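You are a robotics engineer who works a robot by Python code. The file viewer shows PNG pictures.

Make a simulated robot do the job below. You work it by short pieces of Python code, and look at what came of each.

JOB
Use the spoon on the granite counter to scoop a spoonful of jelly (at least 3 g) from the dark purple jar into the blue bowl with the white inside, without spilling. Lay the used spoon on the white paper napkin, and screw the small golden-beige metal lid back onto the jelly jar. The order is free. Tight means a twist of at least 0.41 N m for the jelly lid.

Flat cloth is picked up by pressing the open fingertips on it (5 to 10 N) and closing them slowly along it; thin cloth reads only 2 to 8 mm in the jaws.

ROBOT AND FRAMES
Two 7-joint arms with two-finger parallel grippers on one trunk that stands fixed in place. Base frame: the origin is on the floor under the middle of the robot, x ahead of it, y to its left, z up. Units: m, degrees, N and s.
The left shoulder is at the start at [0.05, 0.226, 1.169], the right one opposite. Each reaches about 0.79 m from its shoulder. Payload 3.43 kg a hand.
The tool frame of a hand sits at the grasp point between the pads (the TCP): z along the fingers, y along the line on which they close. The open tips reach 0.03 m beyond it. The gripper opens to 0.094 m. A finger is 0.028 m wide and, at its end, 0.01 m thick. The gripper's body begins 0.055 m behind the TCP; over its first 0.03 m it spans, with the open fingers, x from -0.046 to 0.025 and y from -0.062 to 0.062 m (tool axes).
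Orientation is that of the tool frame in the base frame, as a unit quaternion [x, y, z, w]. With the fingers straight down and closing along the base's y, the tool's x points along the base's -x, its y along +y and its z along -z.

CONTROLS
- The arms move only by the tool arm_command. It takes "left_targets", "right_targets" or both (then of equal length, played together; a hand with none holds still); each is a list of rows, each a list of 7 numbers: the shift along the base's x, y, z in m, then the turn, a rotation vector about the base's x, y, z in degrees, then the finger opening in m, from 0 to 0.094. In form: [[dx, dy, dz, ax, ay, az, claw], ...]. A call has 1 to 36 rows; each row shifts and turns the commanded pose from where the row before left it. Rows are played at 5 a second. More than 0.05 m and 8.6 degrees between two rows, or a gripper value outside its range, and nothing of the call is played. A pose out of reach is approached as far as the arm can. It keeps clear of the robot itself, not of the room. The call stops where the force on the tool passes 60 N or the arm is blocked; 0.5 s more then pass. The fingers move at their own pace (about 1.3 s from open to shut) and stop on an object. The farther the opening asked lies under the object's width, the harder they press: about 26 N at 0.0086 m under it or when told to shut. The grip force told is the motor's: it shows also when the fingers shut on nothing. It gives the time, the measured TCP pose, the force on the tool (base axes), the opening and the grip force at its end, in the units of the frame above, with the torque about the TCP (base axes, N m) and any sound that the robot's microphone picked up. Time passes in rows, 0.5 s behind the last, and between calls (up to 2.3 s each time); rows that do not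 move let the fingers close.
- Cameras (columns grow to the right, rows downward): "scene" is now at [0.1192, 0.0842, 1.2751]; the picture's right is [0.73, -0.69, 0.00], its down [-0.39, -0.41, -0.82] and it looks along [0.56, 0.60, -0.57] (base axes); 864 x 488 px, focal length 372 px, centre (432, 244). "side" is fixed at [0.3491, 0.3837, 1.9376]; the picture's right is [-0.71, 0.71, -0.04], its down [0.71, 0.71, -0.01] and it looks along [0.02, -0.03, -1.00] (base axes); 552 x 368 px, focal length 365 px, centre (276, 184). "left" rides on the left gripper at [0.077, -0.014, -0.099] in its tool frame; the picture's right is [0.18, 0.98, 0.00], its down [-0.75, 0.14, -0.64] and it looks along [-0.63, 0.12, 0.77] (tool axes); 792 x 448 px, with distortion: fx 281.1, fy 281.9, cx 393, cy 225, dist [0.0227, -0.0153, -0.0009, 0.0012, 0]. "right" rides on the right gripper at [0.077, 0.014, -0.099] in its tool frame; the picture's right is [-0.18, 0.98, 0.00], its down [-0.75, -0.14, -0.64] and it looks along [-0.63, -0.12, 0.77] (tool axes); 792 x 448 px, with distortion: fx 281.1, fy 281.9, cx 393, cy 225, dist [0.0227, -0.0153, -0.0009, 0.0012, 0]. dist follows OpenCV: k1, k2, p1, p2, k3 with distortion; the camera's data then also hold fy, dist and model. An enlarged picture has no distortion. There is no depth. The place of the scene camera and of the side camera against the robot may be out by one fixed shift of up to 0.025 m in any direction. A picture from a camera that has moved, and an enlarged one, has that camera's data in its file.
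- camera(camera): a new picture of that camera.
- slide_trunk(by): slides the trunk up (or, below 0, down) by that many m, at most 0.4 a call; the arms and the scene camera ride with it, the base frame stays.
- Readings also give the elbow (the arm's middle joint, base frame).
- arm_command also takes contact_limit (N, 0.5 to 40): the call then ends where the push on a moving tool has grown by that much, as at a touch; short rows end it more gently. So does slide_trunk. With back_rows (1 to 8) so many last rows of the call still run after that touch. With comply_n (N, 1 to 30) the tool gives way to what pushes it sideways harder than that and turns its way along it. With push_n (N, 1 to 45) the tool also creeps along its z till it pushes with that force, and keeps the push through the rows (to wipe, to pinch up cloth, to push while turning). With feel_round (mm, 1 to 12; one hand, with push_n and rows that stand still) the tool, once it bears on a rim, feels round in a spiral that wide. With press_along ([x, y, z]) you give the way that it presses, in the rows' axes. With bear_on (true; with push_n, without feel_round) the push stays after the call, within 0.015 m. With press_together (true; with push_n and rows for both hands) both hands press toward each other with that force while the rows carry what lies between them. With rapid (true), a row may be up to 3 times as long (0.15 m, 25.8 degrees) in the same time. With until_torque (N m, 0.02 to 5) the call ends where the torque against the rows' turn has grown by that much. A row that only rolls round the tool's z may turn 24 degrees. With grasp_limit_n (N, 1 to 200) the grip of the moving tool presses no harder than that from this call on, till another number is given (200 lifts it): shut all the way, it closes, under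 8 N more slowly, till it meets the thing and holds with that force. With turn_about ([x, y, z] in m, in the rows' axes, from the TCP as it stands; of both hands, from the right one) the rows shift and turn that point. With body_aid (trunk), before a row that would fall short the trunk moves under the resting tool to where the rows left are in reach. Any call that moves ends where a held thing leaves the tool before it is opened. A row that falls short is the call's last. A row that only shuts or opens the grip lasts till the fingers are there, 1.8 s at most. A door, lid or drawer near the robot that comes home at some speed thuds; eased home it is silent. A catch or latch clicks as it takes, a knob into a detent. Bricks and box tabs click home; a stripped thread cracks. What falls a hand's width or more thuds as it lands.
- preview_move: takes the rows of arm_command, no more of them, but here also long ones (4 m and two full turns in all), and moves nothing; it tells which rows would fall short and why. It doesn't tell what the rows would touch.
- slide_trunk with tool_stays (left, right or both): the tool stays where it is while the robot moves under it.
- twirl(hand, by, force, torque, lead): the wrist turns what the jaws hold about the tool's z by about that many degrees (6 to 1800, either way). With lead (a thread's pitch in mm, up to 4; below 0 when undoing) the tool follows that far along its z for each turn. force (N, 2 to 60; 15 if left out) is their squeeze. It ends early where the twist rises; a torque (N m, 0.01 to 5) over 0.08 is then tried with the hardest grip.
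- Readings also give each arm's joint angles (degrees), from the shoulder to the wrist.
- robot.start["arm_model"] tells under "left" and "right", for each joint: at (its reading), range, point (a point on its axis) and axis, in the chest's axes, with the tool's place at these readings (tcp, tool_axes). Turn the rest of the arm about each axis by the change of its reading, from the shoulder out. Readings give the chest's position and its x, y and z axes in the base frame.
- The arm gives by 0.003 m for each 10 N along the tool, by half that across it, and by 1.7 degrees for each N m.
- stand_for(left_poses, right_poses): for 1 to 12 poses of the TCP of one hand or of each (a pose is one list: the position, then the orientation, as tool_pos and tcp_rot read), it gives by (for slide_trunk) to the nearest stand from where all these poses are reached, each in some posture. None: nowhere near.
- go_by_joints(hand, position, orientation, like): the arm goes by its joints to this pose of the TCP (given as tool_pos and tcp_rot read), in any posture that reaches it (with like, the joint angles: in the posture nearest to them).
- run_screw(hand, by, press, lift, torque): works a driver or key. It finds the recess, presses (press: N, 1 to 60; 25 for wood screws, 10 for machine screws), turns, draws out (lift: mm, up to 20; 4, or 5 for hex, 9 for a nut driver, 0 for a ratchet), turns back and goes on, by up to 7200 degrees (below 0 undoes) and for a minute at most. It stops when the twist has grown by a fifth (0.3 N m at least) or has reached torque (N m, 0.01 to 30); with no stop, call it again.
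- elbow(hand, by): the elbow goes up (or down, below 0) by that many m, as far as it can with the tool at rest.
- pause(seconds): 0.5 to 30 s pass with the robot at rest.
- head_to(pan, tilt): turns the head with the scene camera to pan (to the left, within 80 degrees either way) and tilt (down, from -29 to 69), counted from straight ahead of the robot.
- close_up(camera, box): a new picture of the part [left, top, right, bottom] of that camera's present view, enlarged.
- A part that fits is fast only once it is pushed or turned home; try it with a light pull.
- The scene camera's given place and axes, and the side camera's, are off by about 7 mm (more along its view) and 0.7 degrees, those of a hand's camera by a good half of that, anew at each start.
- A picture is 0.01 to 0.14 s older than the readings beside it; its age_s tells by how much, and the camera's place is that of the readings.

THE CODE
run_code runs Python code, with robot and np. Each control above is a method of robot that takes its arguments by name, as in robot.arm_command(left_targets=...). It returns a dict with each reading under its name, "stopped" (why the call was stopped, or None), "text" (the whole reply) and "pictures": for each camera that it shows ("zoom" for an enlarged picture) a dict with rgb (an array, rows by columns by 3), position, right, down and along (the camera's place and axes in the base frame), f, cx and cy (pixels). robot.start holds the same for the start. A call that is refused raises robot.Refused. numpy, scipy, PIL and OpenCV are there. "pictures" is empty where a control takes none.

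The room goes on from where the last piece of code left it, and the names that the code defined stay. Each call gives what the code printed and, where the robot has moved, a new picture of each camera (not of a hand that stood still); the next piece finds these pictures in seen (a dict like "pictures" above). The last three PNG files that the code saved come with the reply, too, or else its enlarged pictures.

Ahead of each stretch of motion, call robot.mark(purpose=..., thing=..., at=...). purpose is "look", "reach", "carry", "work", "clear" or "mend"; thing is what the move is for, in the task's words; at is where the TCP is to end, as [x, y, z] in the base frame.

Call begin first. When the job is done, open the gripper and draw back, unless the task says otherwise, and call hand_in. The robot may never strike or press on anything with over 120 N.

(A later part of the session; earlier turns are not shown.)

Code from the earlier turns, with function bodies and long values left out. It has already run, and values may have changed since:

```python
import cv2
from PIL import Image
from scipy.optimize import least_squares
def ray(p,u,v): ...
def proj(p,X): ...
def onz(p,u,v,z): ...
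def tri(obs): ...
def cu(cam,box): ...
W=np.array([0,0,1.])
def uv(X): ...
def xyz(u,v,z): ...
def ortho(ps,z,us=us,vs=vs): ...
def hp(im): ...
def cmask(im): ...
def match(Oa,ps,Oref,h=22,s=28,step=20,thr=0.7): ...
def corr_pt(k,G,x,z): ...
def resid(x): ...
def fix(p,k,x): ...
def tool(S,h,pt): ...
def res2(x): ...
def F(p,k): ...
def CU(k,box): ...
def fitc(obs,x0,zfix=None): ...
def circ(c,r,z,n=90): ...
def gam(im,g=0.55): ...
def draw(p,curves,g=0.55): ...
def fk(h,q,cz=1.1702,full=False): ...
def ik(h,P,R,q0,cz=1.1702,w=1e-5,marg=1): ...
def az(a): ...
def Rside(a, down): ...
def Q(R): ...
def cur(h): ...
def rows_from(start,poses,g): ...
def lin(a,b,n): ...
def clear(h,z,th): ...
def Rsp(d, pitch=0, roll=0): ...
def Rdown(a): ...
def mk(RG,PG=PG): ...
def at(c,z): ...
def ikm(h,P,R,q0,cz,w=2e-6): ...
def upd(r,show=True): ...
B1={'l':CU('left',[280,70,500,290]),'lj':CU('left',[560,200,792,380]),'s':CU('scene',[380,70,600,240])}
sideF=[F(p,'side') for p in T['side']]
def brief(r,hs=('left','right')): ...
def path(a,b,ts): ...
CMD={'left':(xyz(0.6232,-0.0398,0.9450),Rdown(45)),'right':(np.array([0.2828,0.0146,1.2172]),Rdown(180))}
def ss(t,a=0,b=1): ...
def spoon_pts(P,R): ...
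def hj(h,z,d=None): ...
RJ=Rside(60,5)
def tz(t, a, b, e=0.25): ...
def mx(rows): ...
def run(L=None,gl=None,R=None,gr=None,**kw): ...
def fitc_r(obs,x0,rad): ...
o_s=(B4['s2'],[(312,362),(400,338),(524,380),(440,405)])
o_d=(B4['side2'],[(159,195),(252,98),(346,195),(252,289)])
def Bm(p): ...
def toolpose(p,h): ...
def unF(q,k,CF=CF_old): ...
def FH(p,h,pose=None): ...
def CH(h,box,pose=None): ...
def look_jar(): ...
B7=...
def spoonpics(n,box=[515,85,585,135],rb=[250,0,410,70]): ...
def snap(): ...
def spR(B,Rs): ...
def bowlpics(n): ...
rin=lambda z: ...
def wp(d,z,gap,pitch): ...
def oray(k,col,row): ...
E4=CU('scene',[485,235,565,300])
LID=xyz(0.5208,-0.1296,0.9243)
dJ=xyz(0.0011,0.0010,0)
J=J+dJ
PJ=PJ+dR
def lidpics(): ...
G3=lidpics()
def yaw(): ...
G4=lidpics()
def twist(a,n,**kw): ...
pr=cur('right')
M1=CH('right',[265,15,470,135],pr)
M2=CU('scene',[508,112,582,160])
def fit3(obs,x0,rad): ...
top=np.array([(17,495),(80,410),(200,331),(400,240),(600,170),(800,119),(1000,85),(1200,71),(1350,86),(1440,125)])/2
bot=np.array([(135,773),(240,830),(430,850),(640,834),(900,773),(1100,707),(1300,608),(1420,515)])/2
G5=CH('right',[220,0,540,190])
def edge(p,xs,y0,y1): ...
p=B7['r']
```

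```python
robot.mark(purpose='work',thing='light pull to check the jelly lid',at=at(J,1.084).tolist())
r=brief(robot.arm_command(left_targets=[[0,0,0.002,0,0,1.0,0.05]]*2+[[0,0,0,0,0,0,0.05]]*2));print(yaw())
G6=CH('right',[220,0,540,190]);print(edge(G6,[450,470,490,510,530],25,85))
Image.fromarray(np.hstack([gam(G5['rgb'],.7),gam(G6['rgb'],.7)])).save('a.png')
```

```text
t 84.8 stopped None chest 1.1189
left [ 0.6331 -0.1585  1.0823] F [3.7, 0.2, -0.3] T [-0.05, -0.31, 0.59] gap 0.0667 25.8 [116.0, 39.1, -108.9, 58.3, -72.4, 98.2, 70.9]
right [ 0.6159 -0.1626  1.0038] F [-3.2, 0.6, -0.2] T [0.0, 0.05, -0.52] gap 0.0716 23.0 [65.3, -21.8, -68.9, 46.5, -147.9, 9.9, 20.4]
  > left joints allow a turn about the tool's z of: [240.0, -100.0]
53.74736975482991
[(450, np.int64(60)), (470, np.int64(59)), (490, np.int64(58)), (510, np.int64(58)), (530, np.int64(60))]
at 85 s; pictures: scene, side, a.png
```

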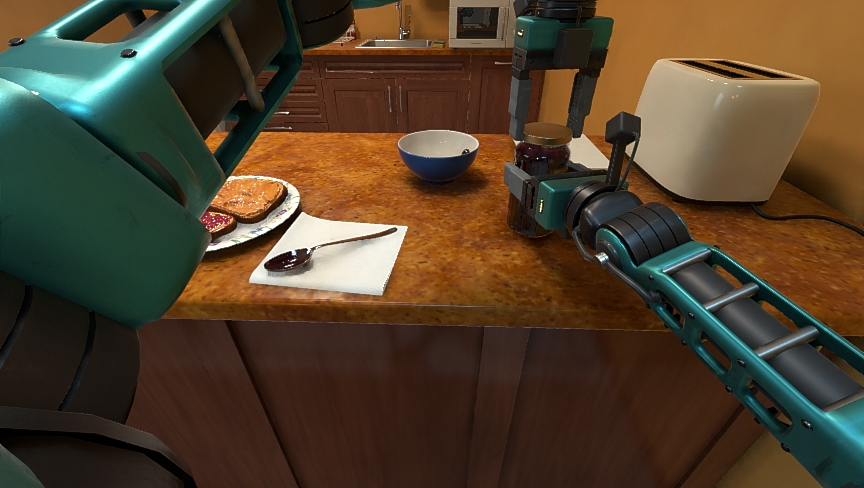

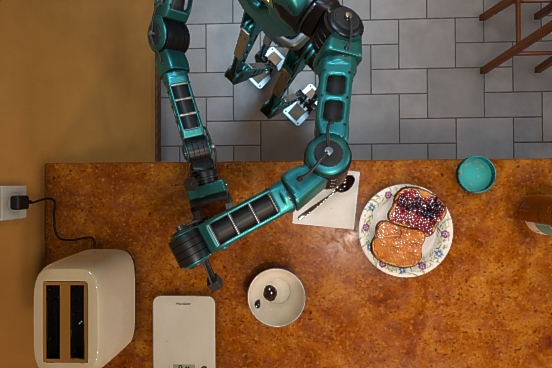

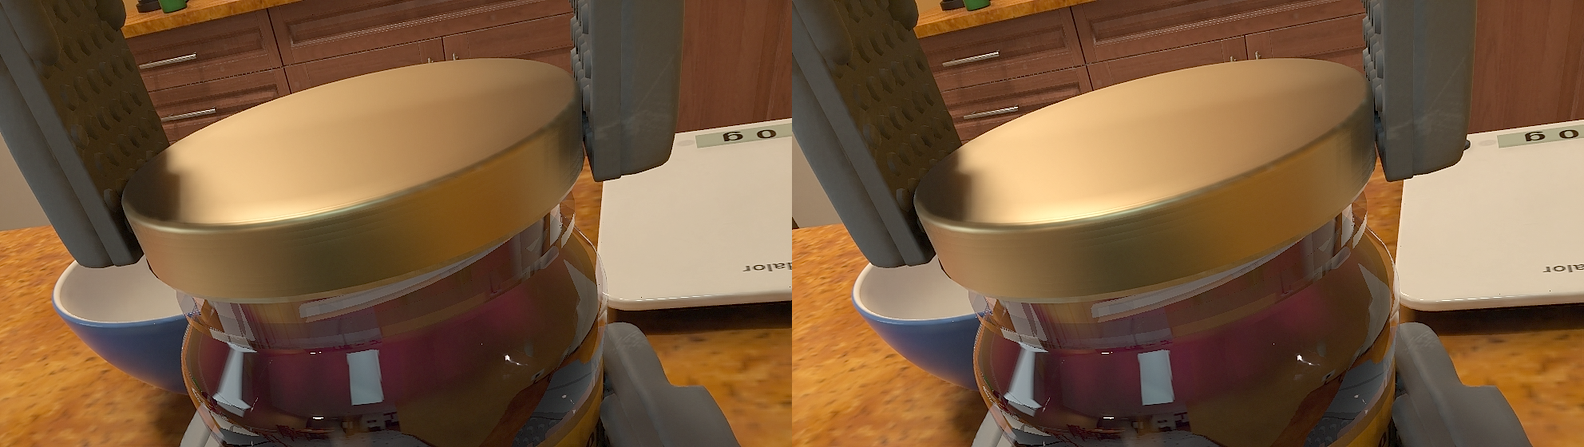

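```python
r=brief(robot.arm_command(left_targets=[[0,0,0.00175,0,0,0.75,0.05]]*2+[[0,0,0,0,0,0,0.05]]*2));print(yaw())
G7=CH('right',[220,0,540,190]);print(edge(G7,[450,470,490,510,530],25,85))
Image.fromarray(np.hstack([gam(G5['rgb'],.7),gam(G7['rgb'],.7)])).save('a.png')
```

```text
t 86.0 stopped None chest 1.119
left [ 0.6327 -0.1587  1.0827] F [1.0, 1.8, -8.6] T [0.01, -0.25, 0.03] gap 0.0667 25.6 [116.0, 38.9, -109.0, 58.0, -72.2, 98.6, 71.6]
right [ 0.6155 -0.1628  1.0043] F [-1.0, -1.6, 1.8] T [0.15, 0.18, -0.06] gap 0.0716 23.4 [66.3, -21.2, -70.7, 46.7, -145.7, 9.0, 20.7]
  > left joints allow a turn about the tool's z of: [240.0, -100.0]
54.51416340427054
[(450, np.int64(55)), (470, np.int64(59)), (490, np.int64(58)), (510, np.int64(58)), (530, np.int64(60))]
at 86 s; pictures: scene, side, a.png
```

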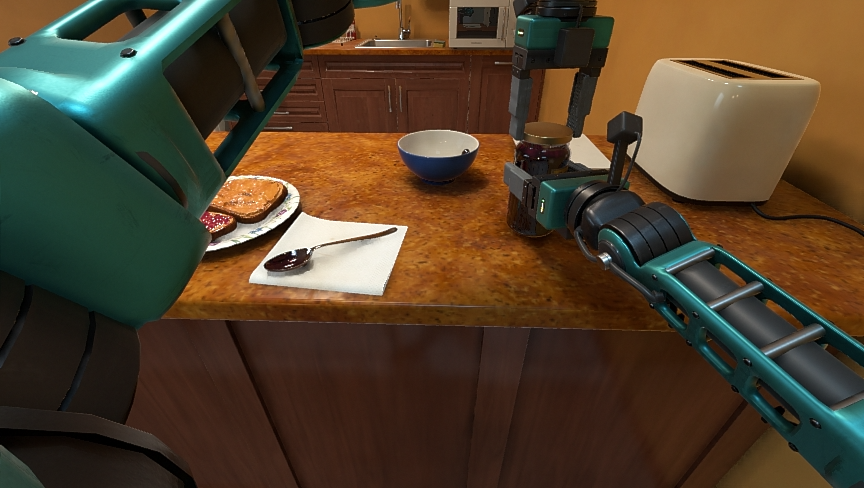

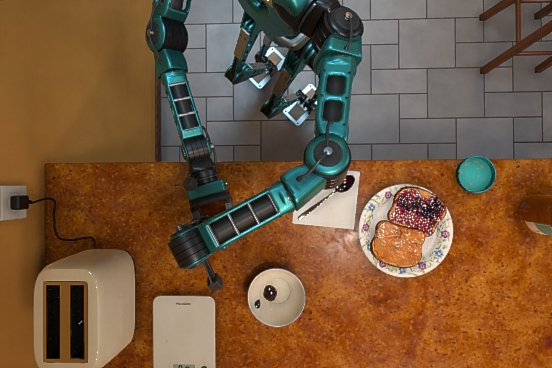

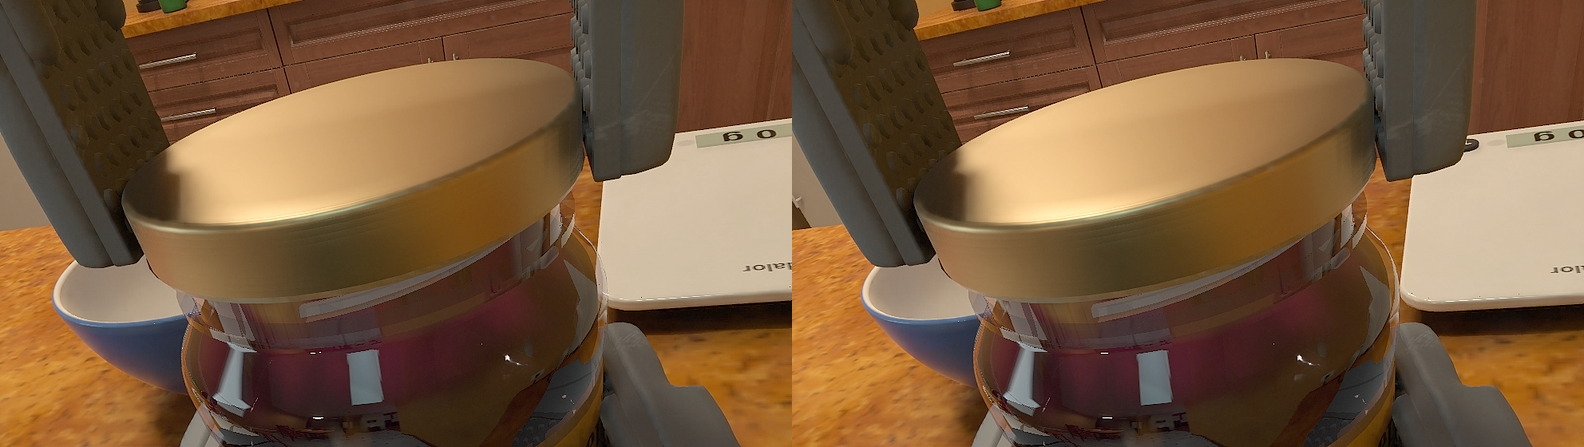

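```python
CMD['left']=(at(J,1.086),Rdown(yaw()));P,R=CMD['left']
N=20;L=[];Rr=[];gl=[];gr=[]
for i,t in enumerate(np.arange(1,N+1)/N):
    L.append((P-0.003*W+0.09*W*ss(t,0.22,0.75)+xyz(-0.08,0.15,0)*ss(t,0.42,1),R));gl.append(0.05 if i==0 else 0.094)
    Rr.append((PJ-0.15*RJ[:,2]*ss(t,0.5,1),RJ));gr.append(0.055 if i<5 else 0.094)
pv=robot.preview_move(left_targets=rows_from(CMD['left'],L,gl),right_targets=rows_from(CMD['right'],Rr,gr))['text'];print(pv)
if pv.startswith('every'):
    robot.mark(purpose='clear',thing='jelly jar and its lid',at=L[-1][0].tolist())
    run(L,gl,Rr,gr)
    Image.fromarray(cu('scene',[240,105,600,308])['rgb']).save('a.png')
    a=CU('side',[130,150,310,270]);b=CU('side',[130,245,310,365]);c=CU('side',[280,150,460,270]);d=CU('side',[280,245,460,365])
    On=ortho([a,c,b,d],0.9155)[0];Ob=ortho(sideF,0.9155)[0]
    Image.fromarray(np.hstack([Ob[100:700,330:950],On[100:700,330:950]])).save('b.png')
    Image.fromarray(cu('scene',[380,115,590,250])['rgb']).save('c.png')
```

```text
every row is in reach
t 90.8 stopped None chest 1.1187
left [ 0.5519 -0.0091  1.1734] F [0.1, 0.2, 0.4] T [-0.01, 0.04, -0.03] gap 0.0937 0.1 [143.9, 62.9, -115.3, 90.1, -66.6, 113.1, 81.2]
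right [ 0.4704 -0.2022  1.0175] F [0.1, 0.5, -0.5] T [0.01, 0.01, 0.0] gap 0.0937 0.1 [49.2, 4.5, -61.2, 97.6, -157.9, 31.7, 24.2]
  > left joints allow a turn about the tool's z of: [250.0, -90.0]
  > right joints allow a turn about the tool's z of: [80.0, -210.0]
left err [ 0.0012 -0.0007  0.0004] [ 0.2 -0.6 -0. ]
right err [-0.001  -0.0013  0.0012] [-0.1 -0.1 -0.2]
at 91 s; pictures: scene, right, left, side, a.png, b.png, c.png
```

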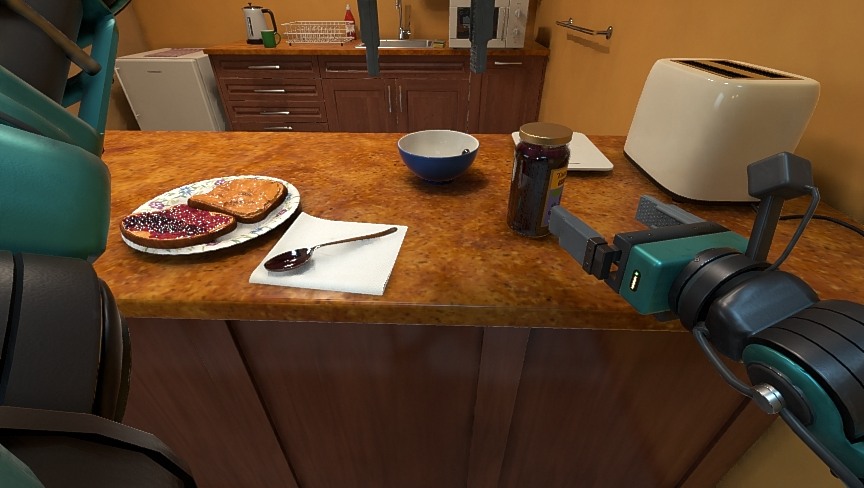

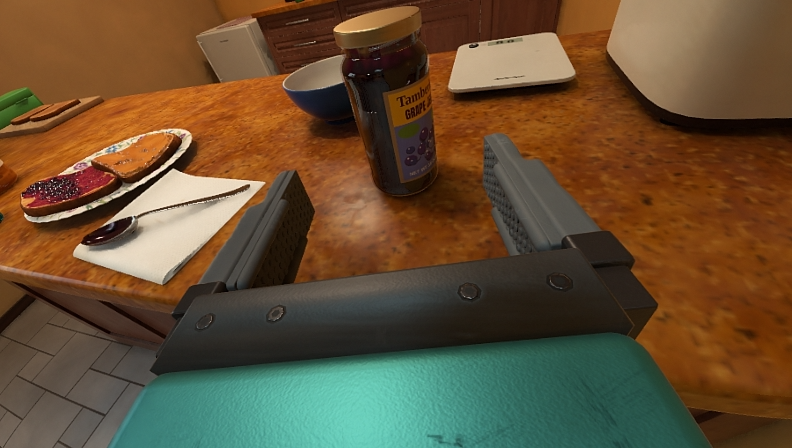

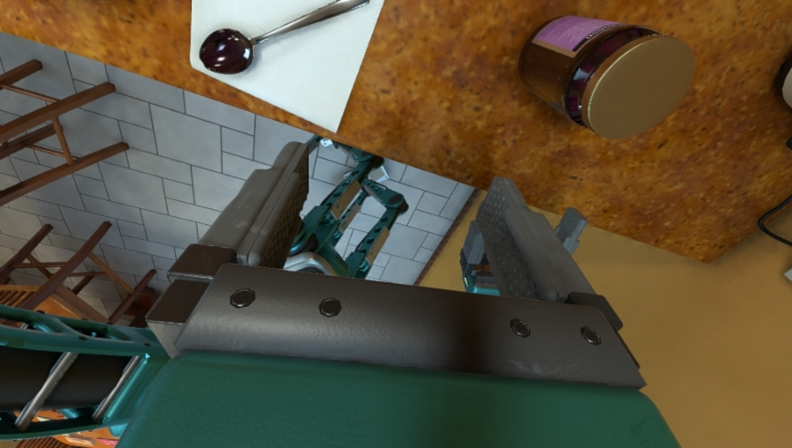

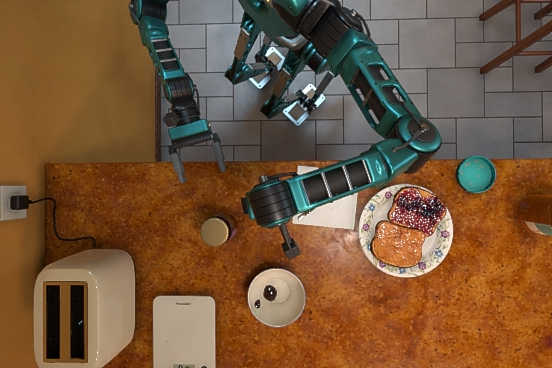

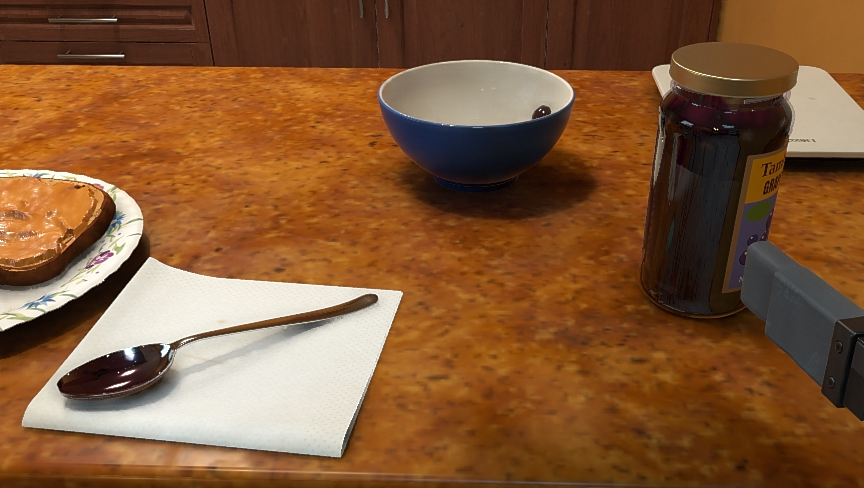

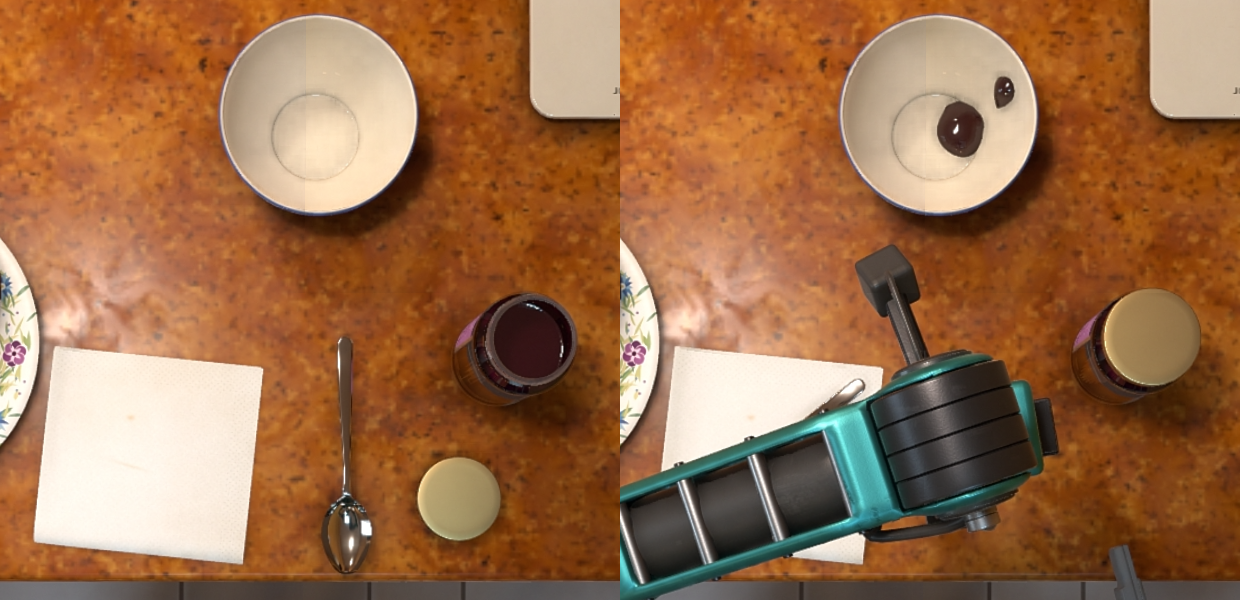

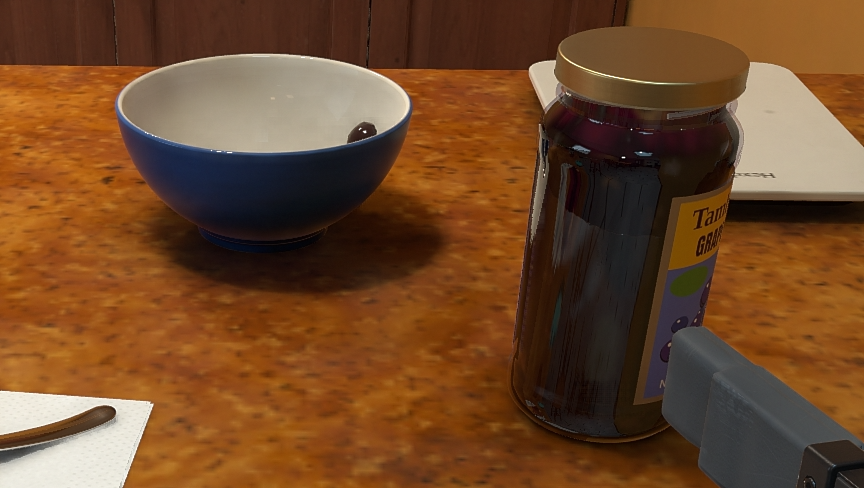

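Request:
hand_in()

```text
Handed in.
```

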